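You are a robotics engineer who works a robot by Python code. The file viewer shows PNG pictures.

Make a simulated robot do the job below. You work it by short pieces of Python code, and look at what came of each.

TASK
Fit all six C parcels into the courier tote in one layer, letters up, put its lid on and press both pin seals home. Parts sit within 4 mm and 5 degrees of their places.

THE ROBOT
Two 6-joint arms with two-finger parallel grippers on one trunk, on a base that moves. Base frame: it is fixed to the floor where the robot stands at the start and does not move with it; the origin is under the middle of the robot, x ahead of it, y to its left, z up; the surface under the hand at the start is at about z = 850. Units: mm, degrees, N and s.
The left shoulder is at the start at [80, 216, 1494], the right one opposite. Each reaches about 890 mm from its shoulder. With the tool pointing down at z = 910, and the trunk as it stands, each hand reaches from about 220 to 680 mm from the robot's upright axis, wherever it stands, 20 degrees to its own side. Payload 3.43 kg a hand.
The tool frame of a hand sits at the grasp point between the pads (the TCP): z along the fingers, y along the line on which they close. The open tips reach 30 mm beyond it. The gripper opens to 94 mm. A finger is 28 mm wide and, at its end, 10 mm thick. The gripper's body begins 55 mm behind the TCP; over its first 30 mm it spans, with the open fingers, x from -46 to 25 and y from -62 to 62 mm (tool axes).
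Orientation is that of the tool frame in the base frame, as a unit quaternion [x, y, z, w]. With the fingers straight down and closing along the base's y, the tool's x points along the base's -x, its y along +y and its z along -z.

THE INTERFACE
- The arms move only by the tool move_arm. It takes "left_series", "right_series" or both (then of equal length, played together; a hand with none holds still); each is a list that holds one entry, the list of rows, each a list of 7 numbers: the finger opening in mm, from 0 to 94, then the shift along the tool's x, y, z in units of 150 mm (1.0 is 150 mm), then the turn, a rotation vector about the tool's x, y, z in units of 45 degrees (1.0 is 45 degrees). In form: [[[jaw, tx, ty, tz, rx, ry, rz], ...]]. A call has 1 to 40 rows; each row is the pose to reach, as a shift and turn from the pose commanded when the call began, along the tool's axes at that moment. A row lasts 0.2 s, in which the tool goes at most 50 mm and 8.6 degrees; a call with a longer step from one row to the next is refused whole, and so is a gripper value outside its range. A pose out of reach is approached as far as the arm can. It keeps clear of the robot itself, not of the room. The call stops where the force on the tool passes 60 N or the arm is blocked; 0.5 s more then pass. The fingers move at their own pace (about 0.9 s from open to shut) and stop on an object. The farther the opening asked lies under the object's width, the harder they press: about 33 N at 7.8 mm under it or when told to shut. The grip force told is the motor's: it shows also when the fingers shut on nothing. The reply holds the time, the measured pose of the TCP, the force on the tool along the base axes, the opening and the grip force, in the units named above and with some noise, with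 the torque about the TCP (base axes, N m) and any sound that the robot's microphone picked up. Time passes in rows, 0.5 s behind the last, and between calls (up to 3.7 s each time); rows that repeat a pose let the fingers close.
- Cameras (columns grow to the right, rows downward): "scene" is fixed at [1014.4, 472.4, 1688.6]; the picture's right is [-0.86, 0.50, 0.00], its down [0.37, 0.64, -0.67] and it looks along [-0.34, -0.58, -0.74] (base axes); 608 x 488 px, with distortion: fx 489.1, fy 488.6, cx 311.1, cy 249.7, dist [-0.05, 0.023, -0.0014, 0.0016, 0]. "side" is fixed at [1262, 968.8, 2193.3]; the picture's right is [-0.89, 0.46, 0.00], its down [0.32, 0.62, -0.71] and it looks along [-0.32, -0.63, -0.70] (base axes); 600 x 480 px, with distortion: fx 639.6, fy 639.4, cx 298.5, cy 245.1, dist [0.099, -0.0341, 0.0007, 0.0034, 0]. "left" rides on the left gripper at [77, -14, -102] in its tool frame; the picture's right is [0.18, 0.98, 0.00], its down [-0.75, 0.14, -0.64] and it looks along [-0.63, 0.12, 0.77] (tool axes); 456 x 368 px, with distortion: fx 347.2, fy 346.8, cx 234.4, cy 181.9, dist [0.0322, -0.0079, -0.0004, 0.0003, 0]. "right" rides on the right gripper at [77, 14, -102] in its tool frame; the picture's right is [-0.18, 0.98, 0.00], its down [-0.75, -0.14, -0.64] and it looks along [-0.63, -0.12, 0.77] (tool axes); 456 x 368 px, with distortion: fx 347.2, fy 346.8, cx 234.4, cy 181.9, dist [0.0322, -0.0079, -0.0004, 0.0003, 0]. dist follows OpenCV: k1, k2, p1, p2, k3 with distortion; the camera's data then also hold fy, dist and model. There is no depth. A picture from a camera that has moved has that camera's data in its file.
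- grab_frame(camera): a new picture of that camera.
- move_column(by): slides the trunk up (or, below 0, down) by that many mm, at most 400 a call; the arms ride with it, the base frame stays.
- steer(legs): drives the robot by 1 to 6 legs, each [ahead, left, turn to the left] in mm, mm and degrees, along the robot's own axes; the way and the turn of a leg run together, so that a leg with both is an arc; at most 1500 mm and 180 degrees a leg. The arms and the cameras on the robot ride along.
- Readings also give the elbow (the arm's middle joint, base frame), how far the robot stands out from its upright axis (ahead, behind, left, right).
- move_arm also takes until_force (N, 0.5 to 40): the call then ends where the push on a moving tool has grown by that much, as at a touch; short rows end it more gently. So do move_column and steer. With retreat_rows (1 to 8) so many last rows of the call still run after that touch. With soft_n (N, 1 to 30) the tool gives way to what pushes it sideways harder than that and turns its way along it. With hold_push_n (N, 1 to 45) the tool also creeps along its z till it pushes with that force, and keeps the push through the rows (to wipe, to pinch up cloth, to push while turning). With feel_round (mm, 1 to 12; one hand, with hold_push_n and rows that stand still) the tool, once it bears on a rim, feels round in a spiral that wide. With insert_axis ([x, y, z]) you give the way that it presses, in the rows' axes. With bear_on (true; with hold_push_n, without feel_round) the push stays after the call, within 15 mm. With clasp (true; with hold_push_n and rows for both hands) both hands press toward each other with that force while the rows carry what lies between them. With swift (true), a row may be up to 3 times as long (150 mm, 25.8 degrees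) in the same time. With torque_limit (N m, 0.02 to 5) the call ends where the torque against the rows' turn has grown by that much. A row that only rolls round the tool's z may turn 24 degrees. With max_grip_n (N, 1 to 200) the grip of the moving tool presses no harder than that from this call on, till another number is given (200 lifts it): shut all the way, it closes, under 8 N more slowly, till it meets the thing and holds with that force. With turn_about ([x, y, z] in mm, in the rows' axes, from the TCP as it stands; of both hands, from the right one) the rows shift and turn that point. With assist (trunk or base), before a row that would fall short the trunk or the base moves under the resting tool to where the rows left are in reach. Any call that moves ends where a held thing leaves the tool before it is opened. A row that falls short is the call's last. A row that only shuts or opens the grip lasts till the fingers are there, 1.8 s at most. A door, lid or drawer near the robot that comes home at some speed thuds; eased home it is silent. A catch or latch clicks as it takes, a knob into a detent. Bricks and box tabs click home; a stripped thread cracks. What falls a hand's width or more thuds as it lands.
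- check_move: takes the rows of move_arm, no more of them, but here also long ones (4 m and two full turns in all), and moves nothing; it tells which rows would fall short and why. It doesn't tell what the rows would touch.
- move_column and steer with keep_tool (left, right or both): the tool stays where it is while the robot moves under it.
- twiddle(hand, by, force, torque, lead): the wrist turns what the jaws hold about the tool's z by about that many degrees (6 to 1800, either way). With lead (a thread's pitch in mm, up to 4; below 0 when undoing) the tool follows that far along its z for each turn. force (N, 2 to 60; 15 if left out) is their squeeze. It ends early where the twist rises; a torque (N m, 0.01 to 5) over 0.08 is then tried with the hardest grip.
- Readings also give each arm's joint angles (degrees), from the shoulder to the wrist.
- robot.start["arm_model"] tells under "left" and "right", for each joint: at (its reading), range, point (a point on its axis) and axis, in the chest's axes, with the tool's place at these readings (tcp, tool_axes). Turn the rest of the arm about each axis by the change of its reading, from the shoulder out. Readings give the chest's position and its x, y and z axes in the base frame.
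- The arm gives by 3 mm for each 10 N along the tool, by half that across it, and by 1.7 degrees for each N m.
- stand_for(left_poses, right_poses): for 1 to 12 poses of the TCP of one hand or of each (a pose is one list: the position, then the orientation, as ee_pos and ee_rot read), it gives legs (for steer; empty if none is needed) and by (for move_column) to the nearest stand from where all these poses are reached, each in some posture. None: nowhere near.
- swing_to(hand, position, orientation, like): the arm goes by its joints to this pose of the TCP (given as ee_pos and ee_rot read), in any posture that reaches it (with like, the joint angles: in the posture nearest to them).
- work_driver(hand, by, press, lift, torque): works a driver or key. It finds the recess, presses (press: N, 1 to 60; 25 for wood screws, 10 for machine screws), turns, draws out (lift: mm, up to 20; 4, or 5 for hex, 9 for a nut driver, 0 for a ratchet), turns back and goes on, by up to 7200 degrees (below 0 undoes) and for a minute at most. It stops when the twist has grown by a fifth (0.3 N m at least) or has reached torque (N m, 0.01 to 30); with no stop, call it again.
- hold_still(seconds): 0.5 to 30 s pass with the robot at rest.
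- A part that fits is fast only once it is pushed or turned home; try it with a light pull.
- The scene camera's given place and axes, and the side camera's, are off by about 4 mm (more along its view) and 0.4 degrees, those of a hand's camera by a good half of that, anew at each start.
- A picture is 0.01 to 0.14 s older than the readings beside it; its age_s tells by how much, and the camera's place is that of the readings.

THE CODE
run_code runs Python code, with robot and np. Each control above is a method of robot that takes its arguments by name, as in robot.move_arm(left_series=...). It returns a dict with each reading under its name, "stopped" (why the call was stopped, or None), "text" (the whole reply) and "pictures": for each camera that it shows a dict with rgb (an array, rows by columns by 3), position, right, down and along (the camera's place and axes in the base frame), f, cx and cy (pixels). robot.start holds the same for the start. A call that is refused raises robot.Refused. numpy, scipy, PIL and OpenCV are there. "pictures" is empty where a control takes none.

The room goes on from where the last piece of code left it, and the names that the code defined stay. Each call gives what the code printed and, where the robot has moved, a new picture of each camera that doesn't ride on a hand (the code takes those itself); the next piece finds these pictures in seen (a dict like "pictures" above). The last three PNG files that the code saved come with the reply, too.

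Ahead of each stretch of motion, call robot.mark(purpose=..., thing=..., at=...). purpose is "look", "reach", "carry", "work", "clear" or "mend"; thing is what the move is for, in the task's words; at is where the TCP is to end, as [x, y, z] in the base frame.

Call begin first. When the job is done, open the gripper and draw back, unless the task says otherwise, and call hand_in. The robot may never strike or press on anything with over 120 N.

Request:
begin()

```text
The code runs in /workdir/runs/start0.
t: 0.0
left_ee_pos: [613.2, 118.0, 1105.9]
left_ee_rot: [0.0, 1.0, 0.0, 0.0]
left_wrist_force: [0.3, 1.2, 0.4]
left_torque: [-0.04, 0.0, 0.03]
left_finger_gap: 94.0
left_finger_force: 0.1
left_joint angles: [-10.4, 34.6, 0.0, 79.5, 0.0, -114.1, 10.4]
left_elbow: [311.3, 173.8, 1220.3]
right_ee_pos: [484.9, -412.4, 999.0]
right_ee_rot: [0.001, 1.0, 0.0, 0.0]
right_wrist_force: [0.7, 0.4, 0.7]
right_torque: [0.01, 0.0, 0.01]
right_finger_gap: 93.9
right_finger_force: 0.0
right_joint angles: [26.0, 15.8, 0.0, 89.7, 0.0, -105.6, -26.1]
right_elbow: [195.8, -277.7, 1155.1]
trunk travel left (down, up): [-825.0, 15.0]
robot x, y, heading: [-0.3, 1.6, -0.1]
stands out: [659.0, 332.0, 304.0, 475.0]
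chest position: [0.7, 0.9, 1493.2]
chest axes: [[1.0, 0.0, -0.0003], [0.0, 1.0, 0.0001], [0.0003, -0.0001, 1.0]]
at 0 s; pictures: scene, side
```

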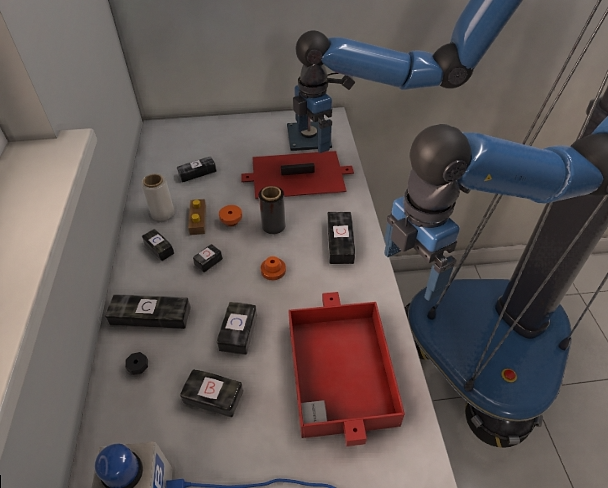

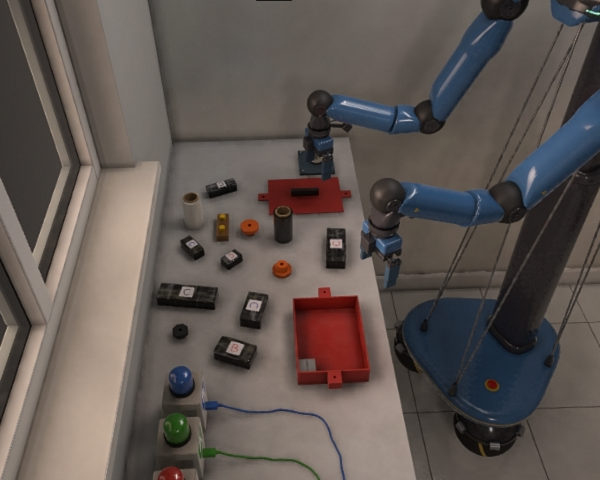

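```python
import cv2, numpy as np
from PIL import Image
print(robot.start.keys())
print(robot.start['arm_model'])
P={}
for c in ['scene','side','left','right']:
    r=robot.grab_frame(camera=c)
    P[c]=r['pictures'][c]
    print(c,{k:v for k,v in P[c].items() if k!='rgb'})
def save(name,img,box=None,s=3):
    im=Image.fromarray(np.asarray(img).astype(np.uint8))
    if box: im=im.crop(box)
    im=im.resize((int(im.width*s),int(im.height*s)),Image.BICUBIC)
    im.save(name)
save('a.png',P['scene']['rgb'],(80,100,440,488),3.5)
save('b.png',P['left']['rgb'],None,2.5)
save('c.png',P['right']['rgb'],None,2.5)
```

```text
dict_keys(['stopped', 'text', 't', 'left_ee_pos', 'left_ee_rot', 'left_wrist_force', 'left_torque', 'left_finger_gap', 'left_finger_force', 'left_joint angles', 'left_elbow', 'right_ee_pos', 'right_ee_rot', 'right_wrist_force', 'right_torque', 'right_finger_gap', 'right_finger_force', 'right_joint angles', 'right_elbow', 'trunk travel left (down, up)', 'robot x, y, heading', 'stands out', 'chest position', 'chest axes', 'pictures', 'arm_model'])
{'left': {'at': [-10.4, 34.6, 0.0, 79.45, 0.0, -114.06, 10.4], 'range': [[-107.0, 107.0], [-66.0, 124.0], [0.0, 0.0], [2.0, 147.0], [-164.0, 164.0], [-115.0, 115.0], [-172.0, 172.0]], 'point': [[79.6, 215.7, 102.1], [79.6, 215.7, 0.2], [140.4, 204.6, -89.3], [312.1, 173.0, -277.0], [418.2, 153.6, -269.4], [612.1, 117.9, -181.3], [612.1, 117.9, -251.3]], 'axis': [[-0.0003, 0.0001, 1.0], [-0.1806, -0.9836, 0.0], [0.0, 0.0, 0.0], [-0.1806, -0.9836, 0.0], [-0.898, 0.1649, -0.4079], [-0.1806, -0.9836, 0.0], [-0.0003, 0.0, 1.0]], 'slides': [False, False, False, False, False, False, False], 'tcp': [612.2, 117.9, -386.3], 'tool_axes': [[-1.0, 0.0, -0.0003], [0.0, 1.0, 0.0], [0.0003, 0.0, -1.0]]}, 'right': {'at': [26.05, 15.84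, 0.0, 89.75, 0.0, -105.58, -26.05], 'range': [[-107.0, 107.0], [-66.0, 124.0], [0.0, 0.0], [2.0, 147.0], [-164.0, 164.0], [-115.0, 115.0], [-172.0, 172.0]], 'point': [[79.6, -215.5, 102.1], [79.6, -215.5, 0.2], [106.3, -228.6, -104.3], [200.6, -274.6, -338.3], [297.4, -322.0, -346.6], [484.3, -413.3, -288.5], [484.3, -413.3, -358.5]], 'axis': [[0.0003, -0.0001, -1.0], [-0.4391, -0.8984, -0.0001], [0.0, 0.0, 0.0], [-0.4391, -0.8984, -0.0001], [0.8653, -0.4229, 0.2689], [-0.4391, -0.8984, 0.0], [0.0003, -0.0002, -1.0]], 'slides': [False, False, False, False, False, False, False], 'tcp': [484.4, -413.3, -493.5], 'tool_axes': [[-1.0, 0.0, -0.0003], [0.0, 1.0, -0.0002], [0.0003, -0.0002, -1.0]]}}
scene {'position': array([1014.4,  472.4, 1688.6]), 'right': array([-0.8635,  0.5044,  0.    ]), 'down': array([ 0.373 ,  0.6384, -0.6733]), 'along': array([-0.3396, -0.5814, -0.7394]), 'f': 489.1, 'cx': 311.1, 'cy': 249.7, 'fy': 488.6, 'dist': array([-0.05  ,  0.023 , -0.0014,  0.0016,  0.    ]), 'model': 'radial', 'age_s': 0.07}
side {'position': array([1262. ,  968.8, 2193.3]), 'right': array([-0.8904,  0.4552,  0.    ]), 'down': array([ 0.3193,  0.6246, -0.7127]), 'along': array([-0.3244, -0.6346, -0.7015]), 'f': 639.6, 'cx': 298.5, 'cy': 245.1, 'fy': 639.4, 'dist': array([ 0.099 , -0.0341,  0.0007,  0.0034,  0.    ]), 'model': 'radial', 'age_s': 0.059}
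left {'position': array([ 535.9,  103.3, 1209.2]), 'right': array([-0.1837,  0.983 ,  0.0021]), 'down': array([0.7544, 0.1396, 0.6414]), 'along': array([ 0.6302,  0.1194, -0.7672]), 'f': 347.2, 'cx': 234.4, 'cy': 181.9, 'fy': 346.8, 'dist': array([ 0.0322, -0.0079, -0.0004,  0.0003,  0.    ]), 'model': 'radial', 'age_s': 0.022}
right {'position': array([ 407.5, -399.2, 1101.3]), 'right': array([1.837e-01, 9.830e-01, 8.000e-04]), 'down': array([ 0.7539, -0.1414,  0.6416]), 'along': array([ 0.6308, -0.1172, -0.7671]), 'f': 347.2, 'cx': 234.4, 'cy': 181.9, 'fy': 346.8, 'dist': array([ 0.0322, -0.0079, -0.0004,  0.0003,  0.    ]), 'model': 'radial', 'age_s': 0.047}
at 0 s; pictures: a.png, b.png, c.png
```

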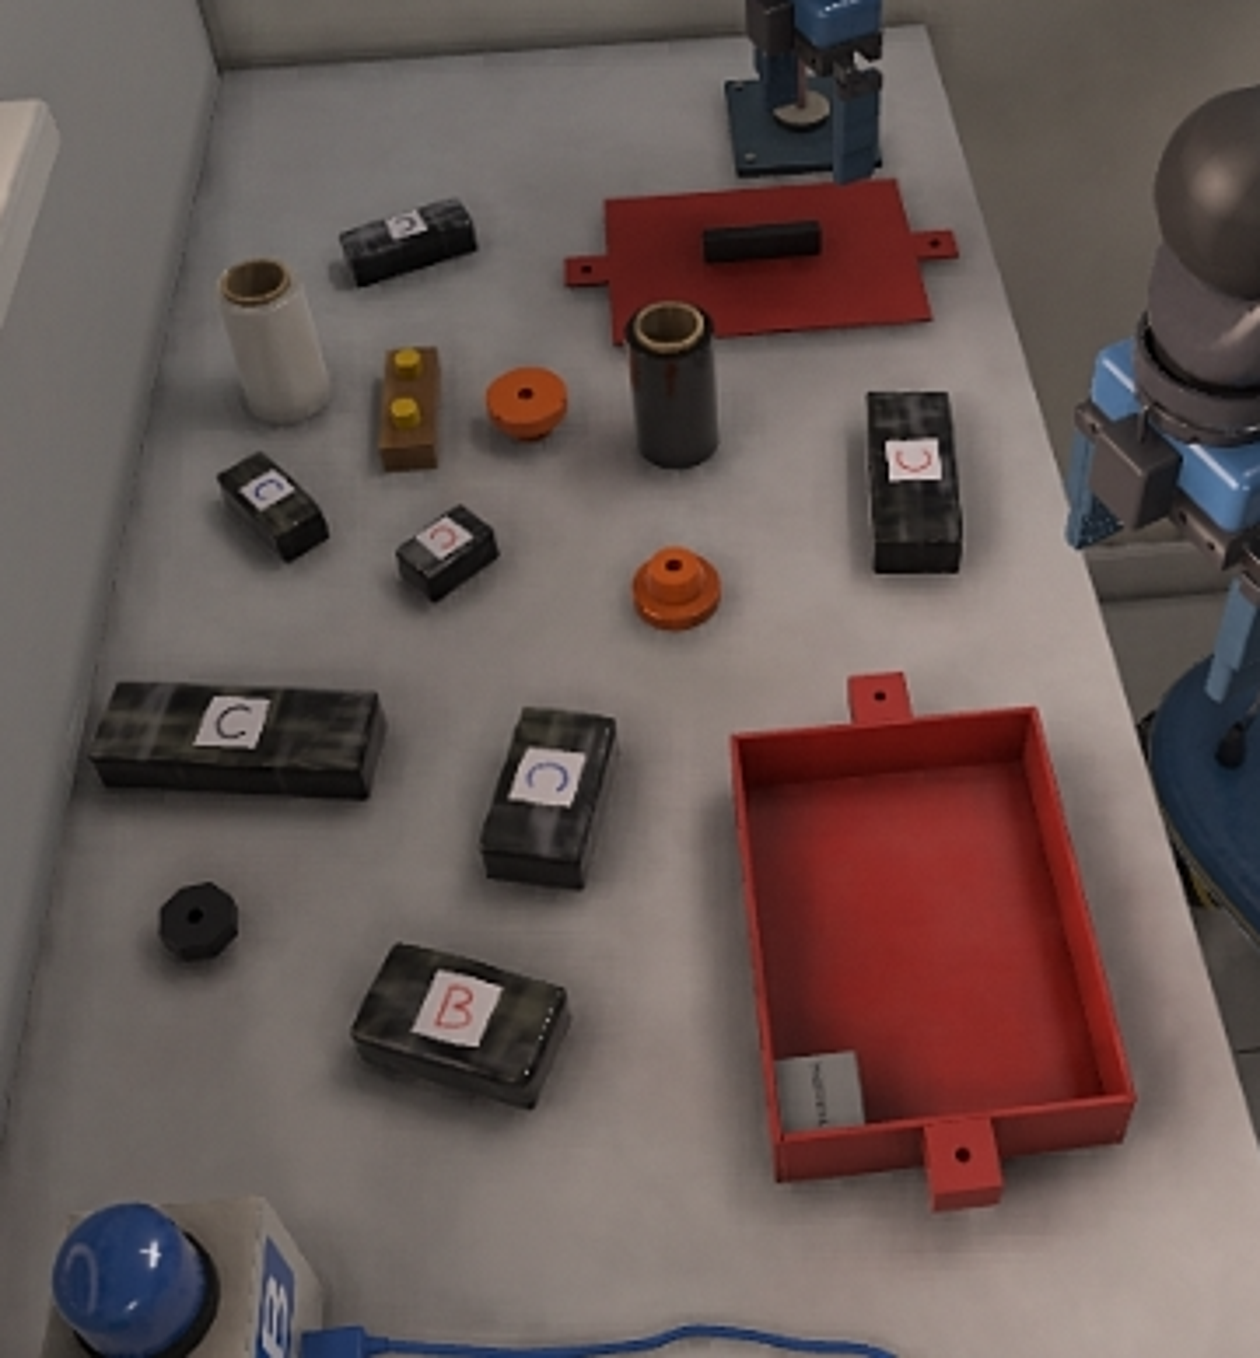

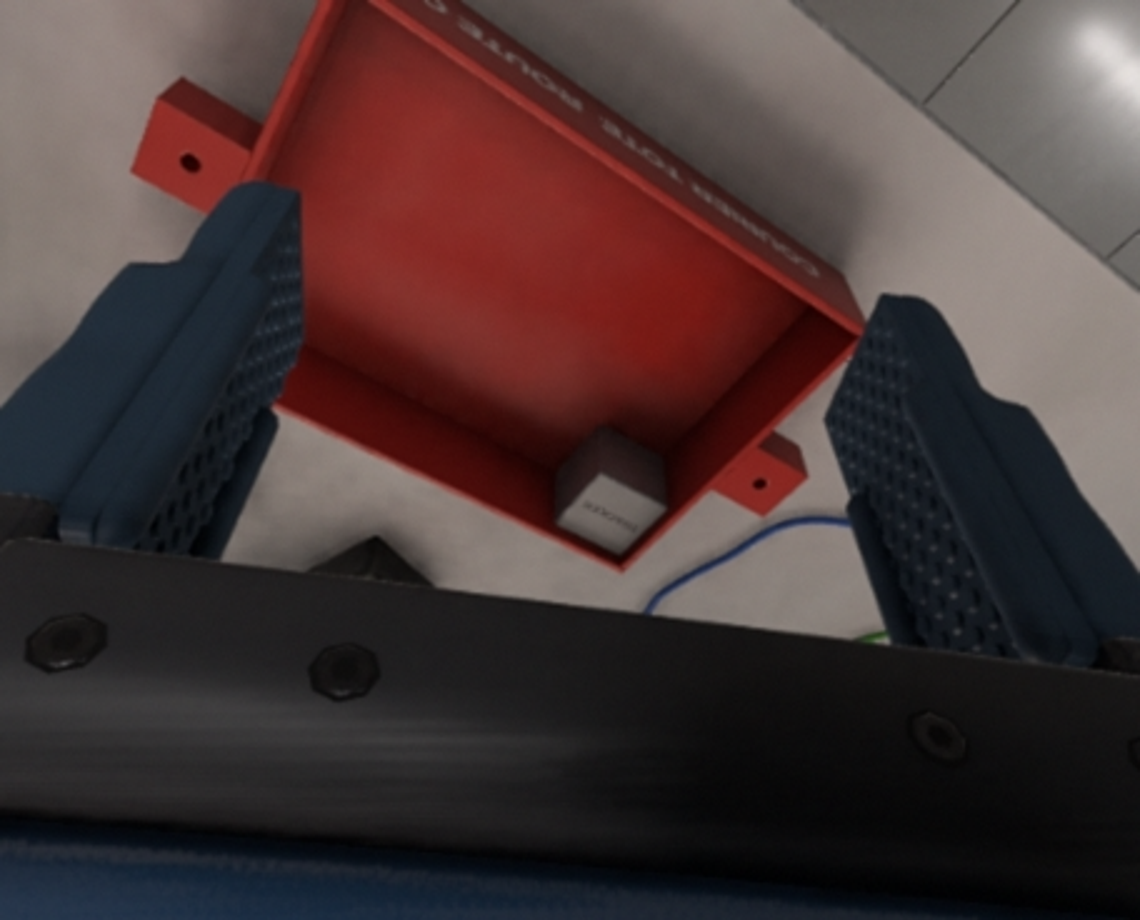

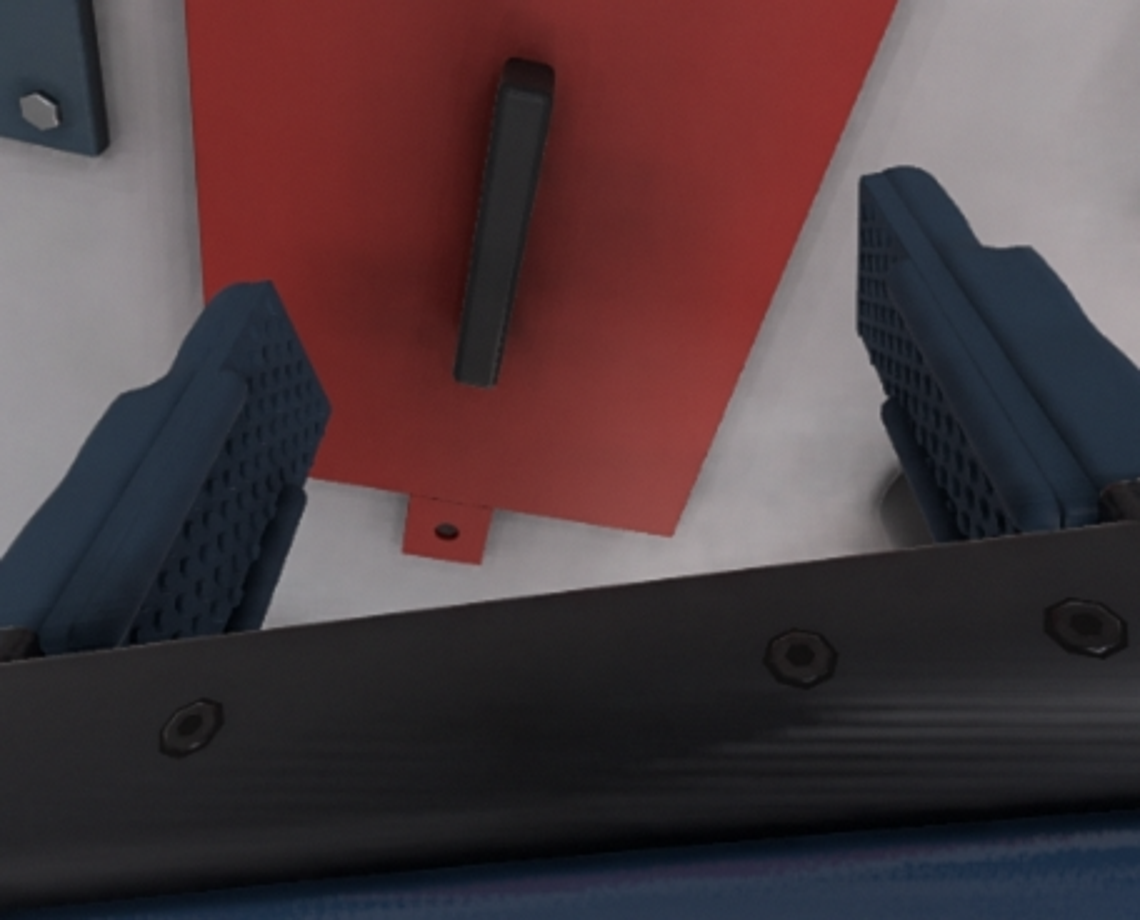

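```python
def avg(c,n=12):
    ims=[];pos=[];R=[]
    for i in range(n):
        p=robot.grab_frame(camera=c)['pictures'][c]
        ims.append(p['rgb'].astype(np.float32));pos.append(p['position']);R.append([p['right'],p['down'],p['along']])
    q=dict(p);q['rgb']=np.mean(ims,0);q['position']=np.mean(pos,0)
    Rm=np.mean(R,0);u,s,vt=np.linalg.svd(Rm);Rm=u@vt
    q['right'],q['down'],q['along']=Rm
    return q
A={c:avg(c,12) for c in ['scene','side','left','right']}
r=robot.grab_frame(camera='scene');print(r['text'])
def zoom(name,img,box,s=6,gamma=1.0,grid=10,pts=None,lines=None):
    x0,y0,x1,y1=box
    im=np.clip(np.asarray(img,np.float32),0,255)
    im=255*(im/255)**gamma
    M=np.array([[s,0,(-x0+0.5)*s-0.5],[0,s,(-y0+0.5)*s-0.5]],np.float32)
    o=cv2.warpAffine(im,M,(int((x1-x0)*s),int((y1-y0)*s)),flags=cv2.INTER_CUBIC)
    o=np.clip(o,0,255).astype(np.uint8).copy()
    T=lambda u,v:((u-x0+0.5)*s-0.5,(v-y0+0.5)*s-0.5)
    if grid:
        for u in range((x0//grid+1)*grid,x1,grid):
            X=int(round(T(u,0)[0]));cv2.line(o,(X,0),(X,8),(0,255,255),1);cv2.putText(o,str(u),(X-12,20),0,0.38,(0,255,255),1)
        for v in range((y0//grid+1)*grid,y1,grid):
            Y=int(round(T(0,v)[1]));cv2.line(o,(0,Y),(8,Y),(0,255,255),1);cv2.putText(o,str(v),(10,Y+4),0,0.38,(0,255,255),1)
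    if lines is not None:
        for L in lines:
            q=np.array([T(*p) for p in L])
            cv2.polylines(o,[np.round(q*16).astype(np.int32)],False,(0,255,0),1,cv2.LINE_AA,4)
    if pts is not None:
        for p in pts:
            X,Y=T(*p);cv2.circle(o,(int(X*16),int(Y*16)),40,(0,255,0),1,cv2.LINE_AA,4)
    if name: Image.fromarray(o).save(name)
    return o
zoom('a.png',A['scene']['rgb'],(270,280,420,460),7,0.8)
zoom('b.png',A['side']['rgb'],(280,275,385,400),9,0.8)
zoom('c.png',A['scene']['rgb'],(95,280,275,425),7,0.6)
```

```text
taken
at 0 s; pictures: a.png, b.png, c.png
```

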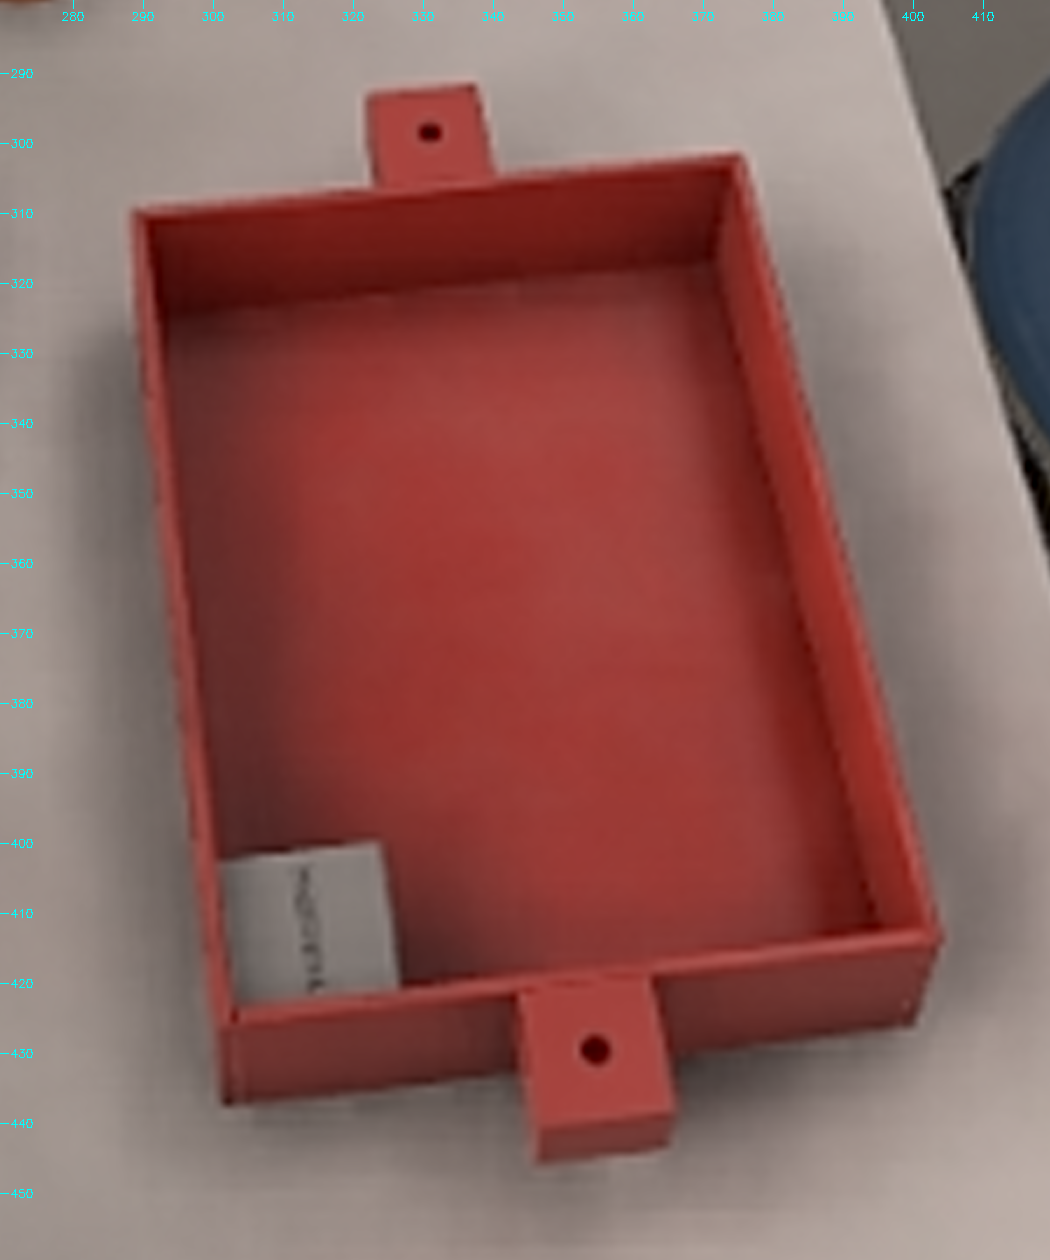

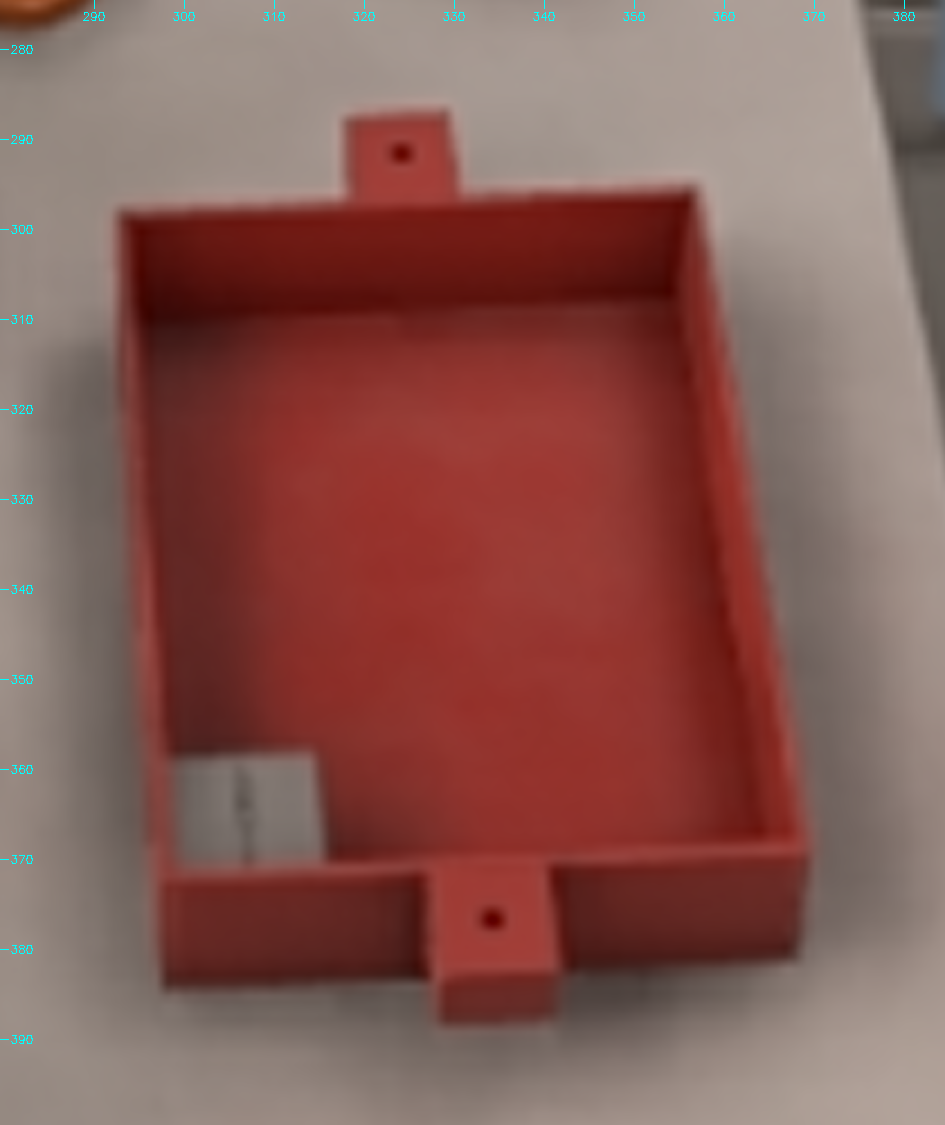

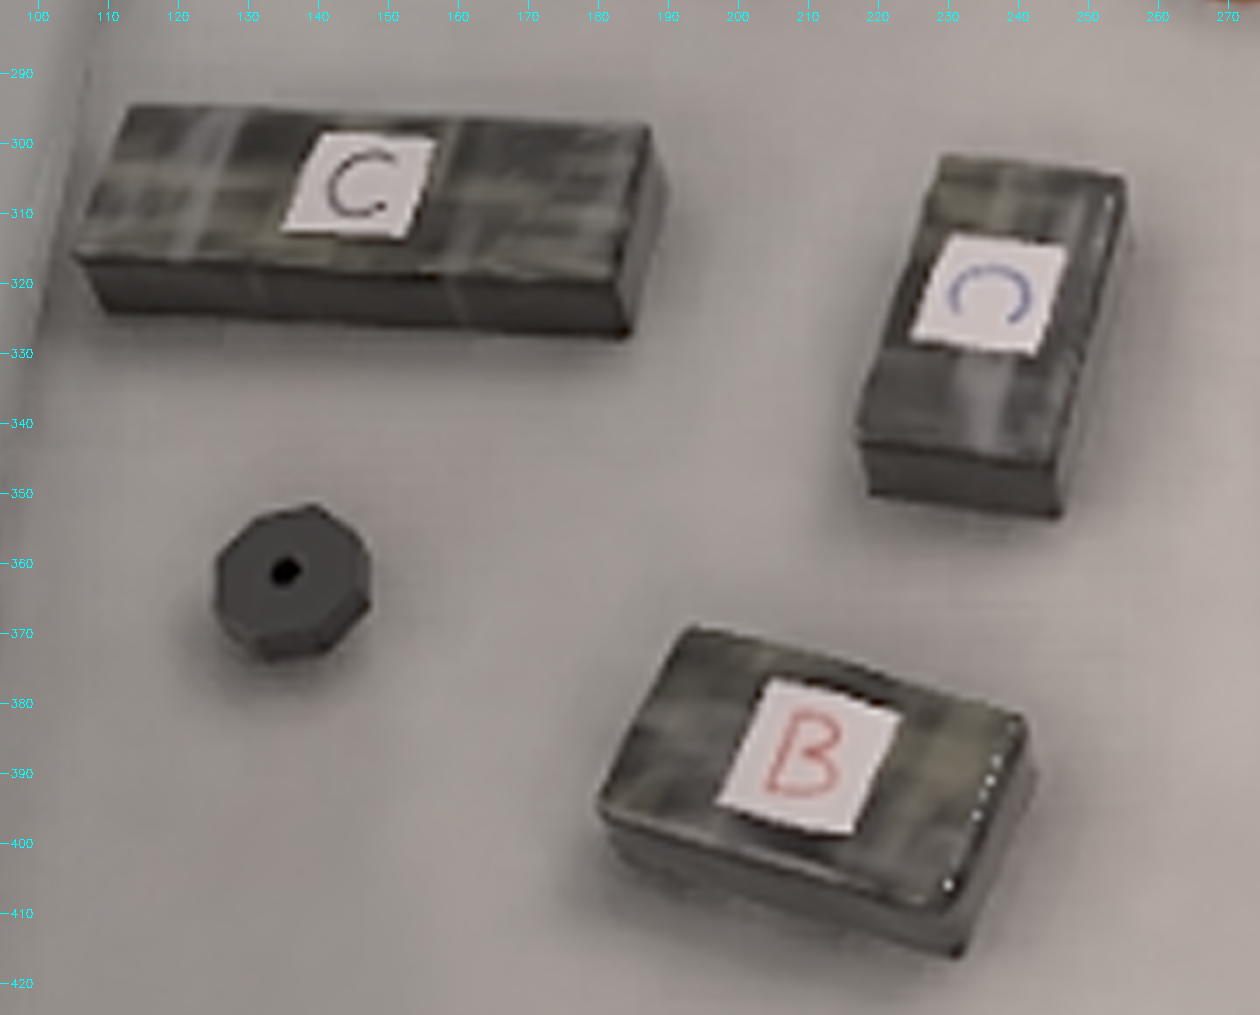

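```python
zoom('a.png',A['scene']['rgb'],(130,145,260,285),9,0.6)
zoom('b.png',A['scene']['rgb'],(230,110,380,290),7,0.6)
zoom('c.png',A['side']['rgb'],(145,140,365,380),5.5,0.6)
```

```text
at 0 s; pictures: a.png, b.png, c.png
```

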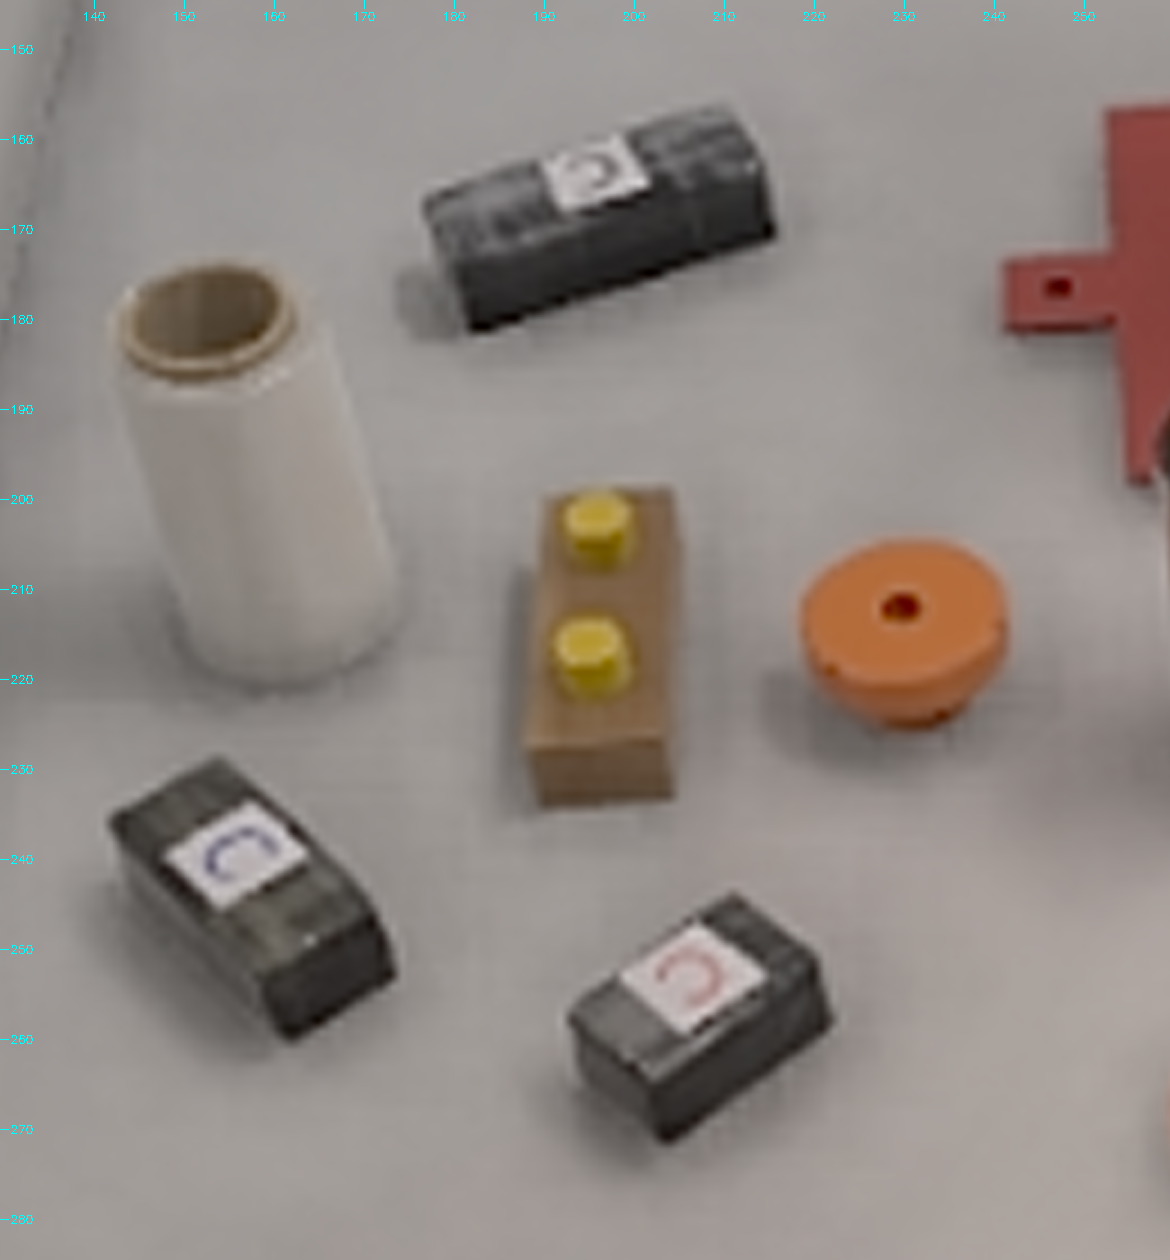

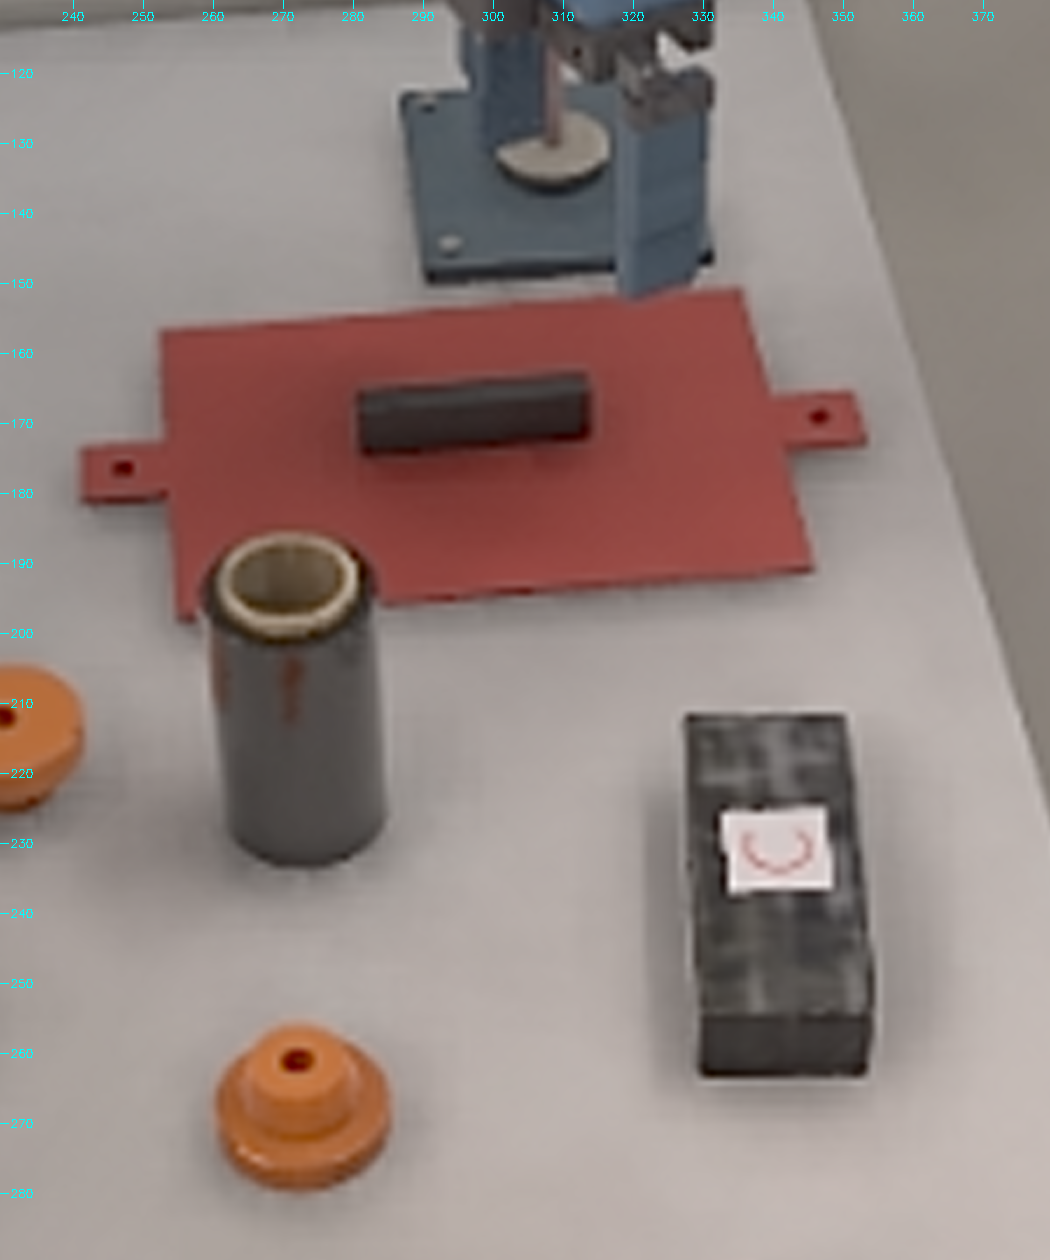

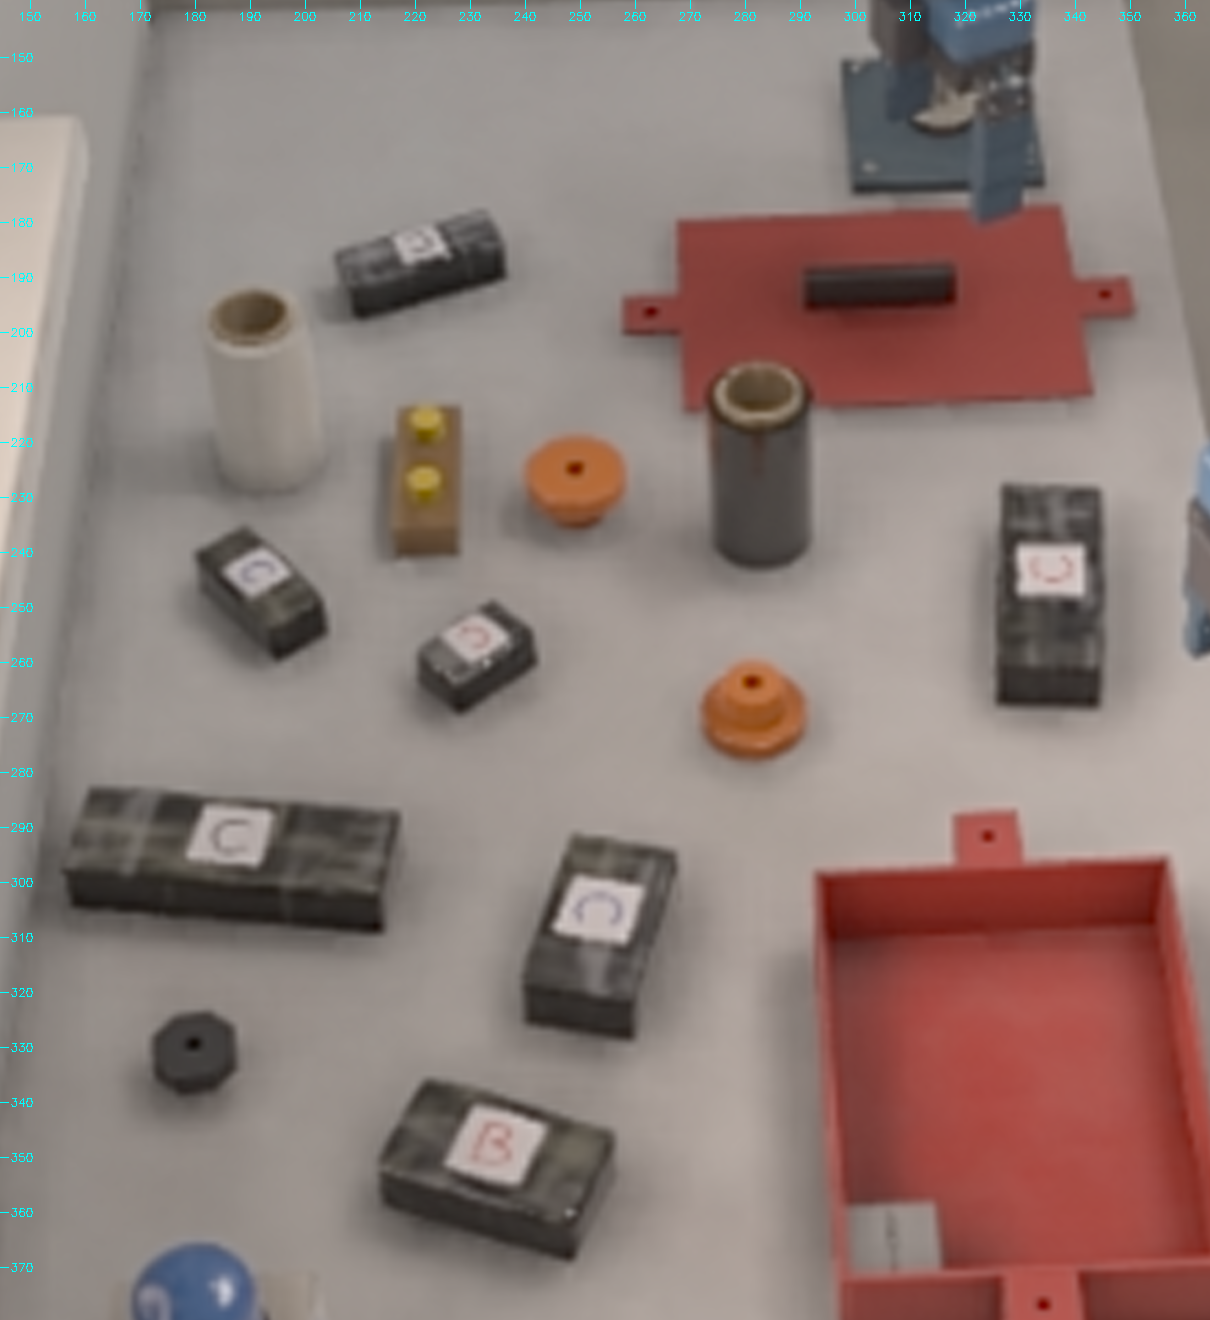

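```python
from scipy.spatial.transform import Rotation as Rot
from scipy.optimize import least_squares
np.set_printoptions(precision=2,suppress=True,linewidth=160)
def camR(c): return np.array([c['right'],c['down'],c['along']])
def proj(c,X):
    X=np.atleast_2d(np.asarray(X,float))
    q=(X-c['position'])@camR(c).T
    x=q[:,0]/q[:,2];y=q[:,1]/q[:,2]
    k1,k2,p1,p2,k3=c['dist'];r2=x*x+y*y
    d=1+k1*r2+k2*r2**2+k3*r2**3
    xd=x*d+2*p1*x*y+p2*(r2+2*x*x);yd=y*d+p1*(r2+2*y*y)+2*p2*x*y
    return np.stack([c['f']*xd+c['cx'],c['fy']*yd+c['cy']],1)
def ray(c,uv):
    uv=np.atleast_2d(np.asarray(uv,float))
    K=np.array([[c['f'],0,c['cx']],[0,c['fy'],c['cy']],[0,0,1]])
    n=cv2.undistortPoints(uv.reshape(-1,1,2),K,np.array(c['dist'],float)).reshape(-1,2)
    d=np.c_[n,np.ones(len(n))]@camR(c)
    return d/np.linalg.norm(d,axis=1,keepdims=True)
def onz(c,uv,z):
    d=ray(c,uv);t=(z-c['position'][2])/d[:,2]
    return c['position']+d*t[:,None]
def tri(obs):
    M=np.zeros((3,3));b=np.zeros(3)
    for c,uv in obs:
        d=ray(c,uv)[0];Q=np.eye(3)-np.outer(d,d);M+=Q;b+=Q@c['position']
    X=np.linalg.solve(M,b)
    return X,[ (proj(c,X)[0]-uv).round(1) for c,uv in obs]
def Z(box,s,X,Y): return np.array([(X+0.5)/s+box[0]-0.5,(Y+0.5)/s+box[1]-0.5])
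zoom('a.png',A['left']['rgb'],(30,0,230,190),6,0.8)
zoom('b.png',A['left']['rgb'],(190,80,360,240),7,0.8)
zoom('c.png',A['right']['rgb'],(0,0,370,240),3.4,0.7,grid=20)
```

```text
at 0 s; pictures: a.png, b.png, c.png
```

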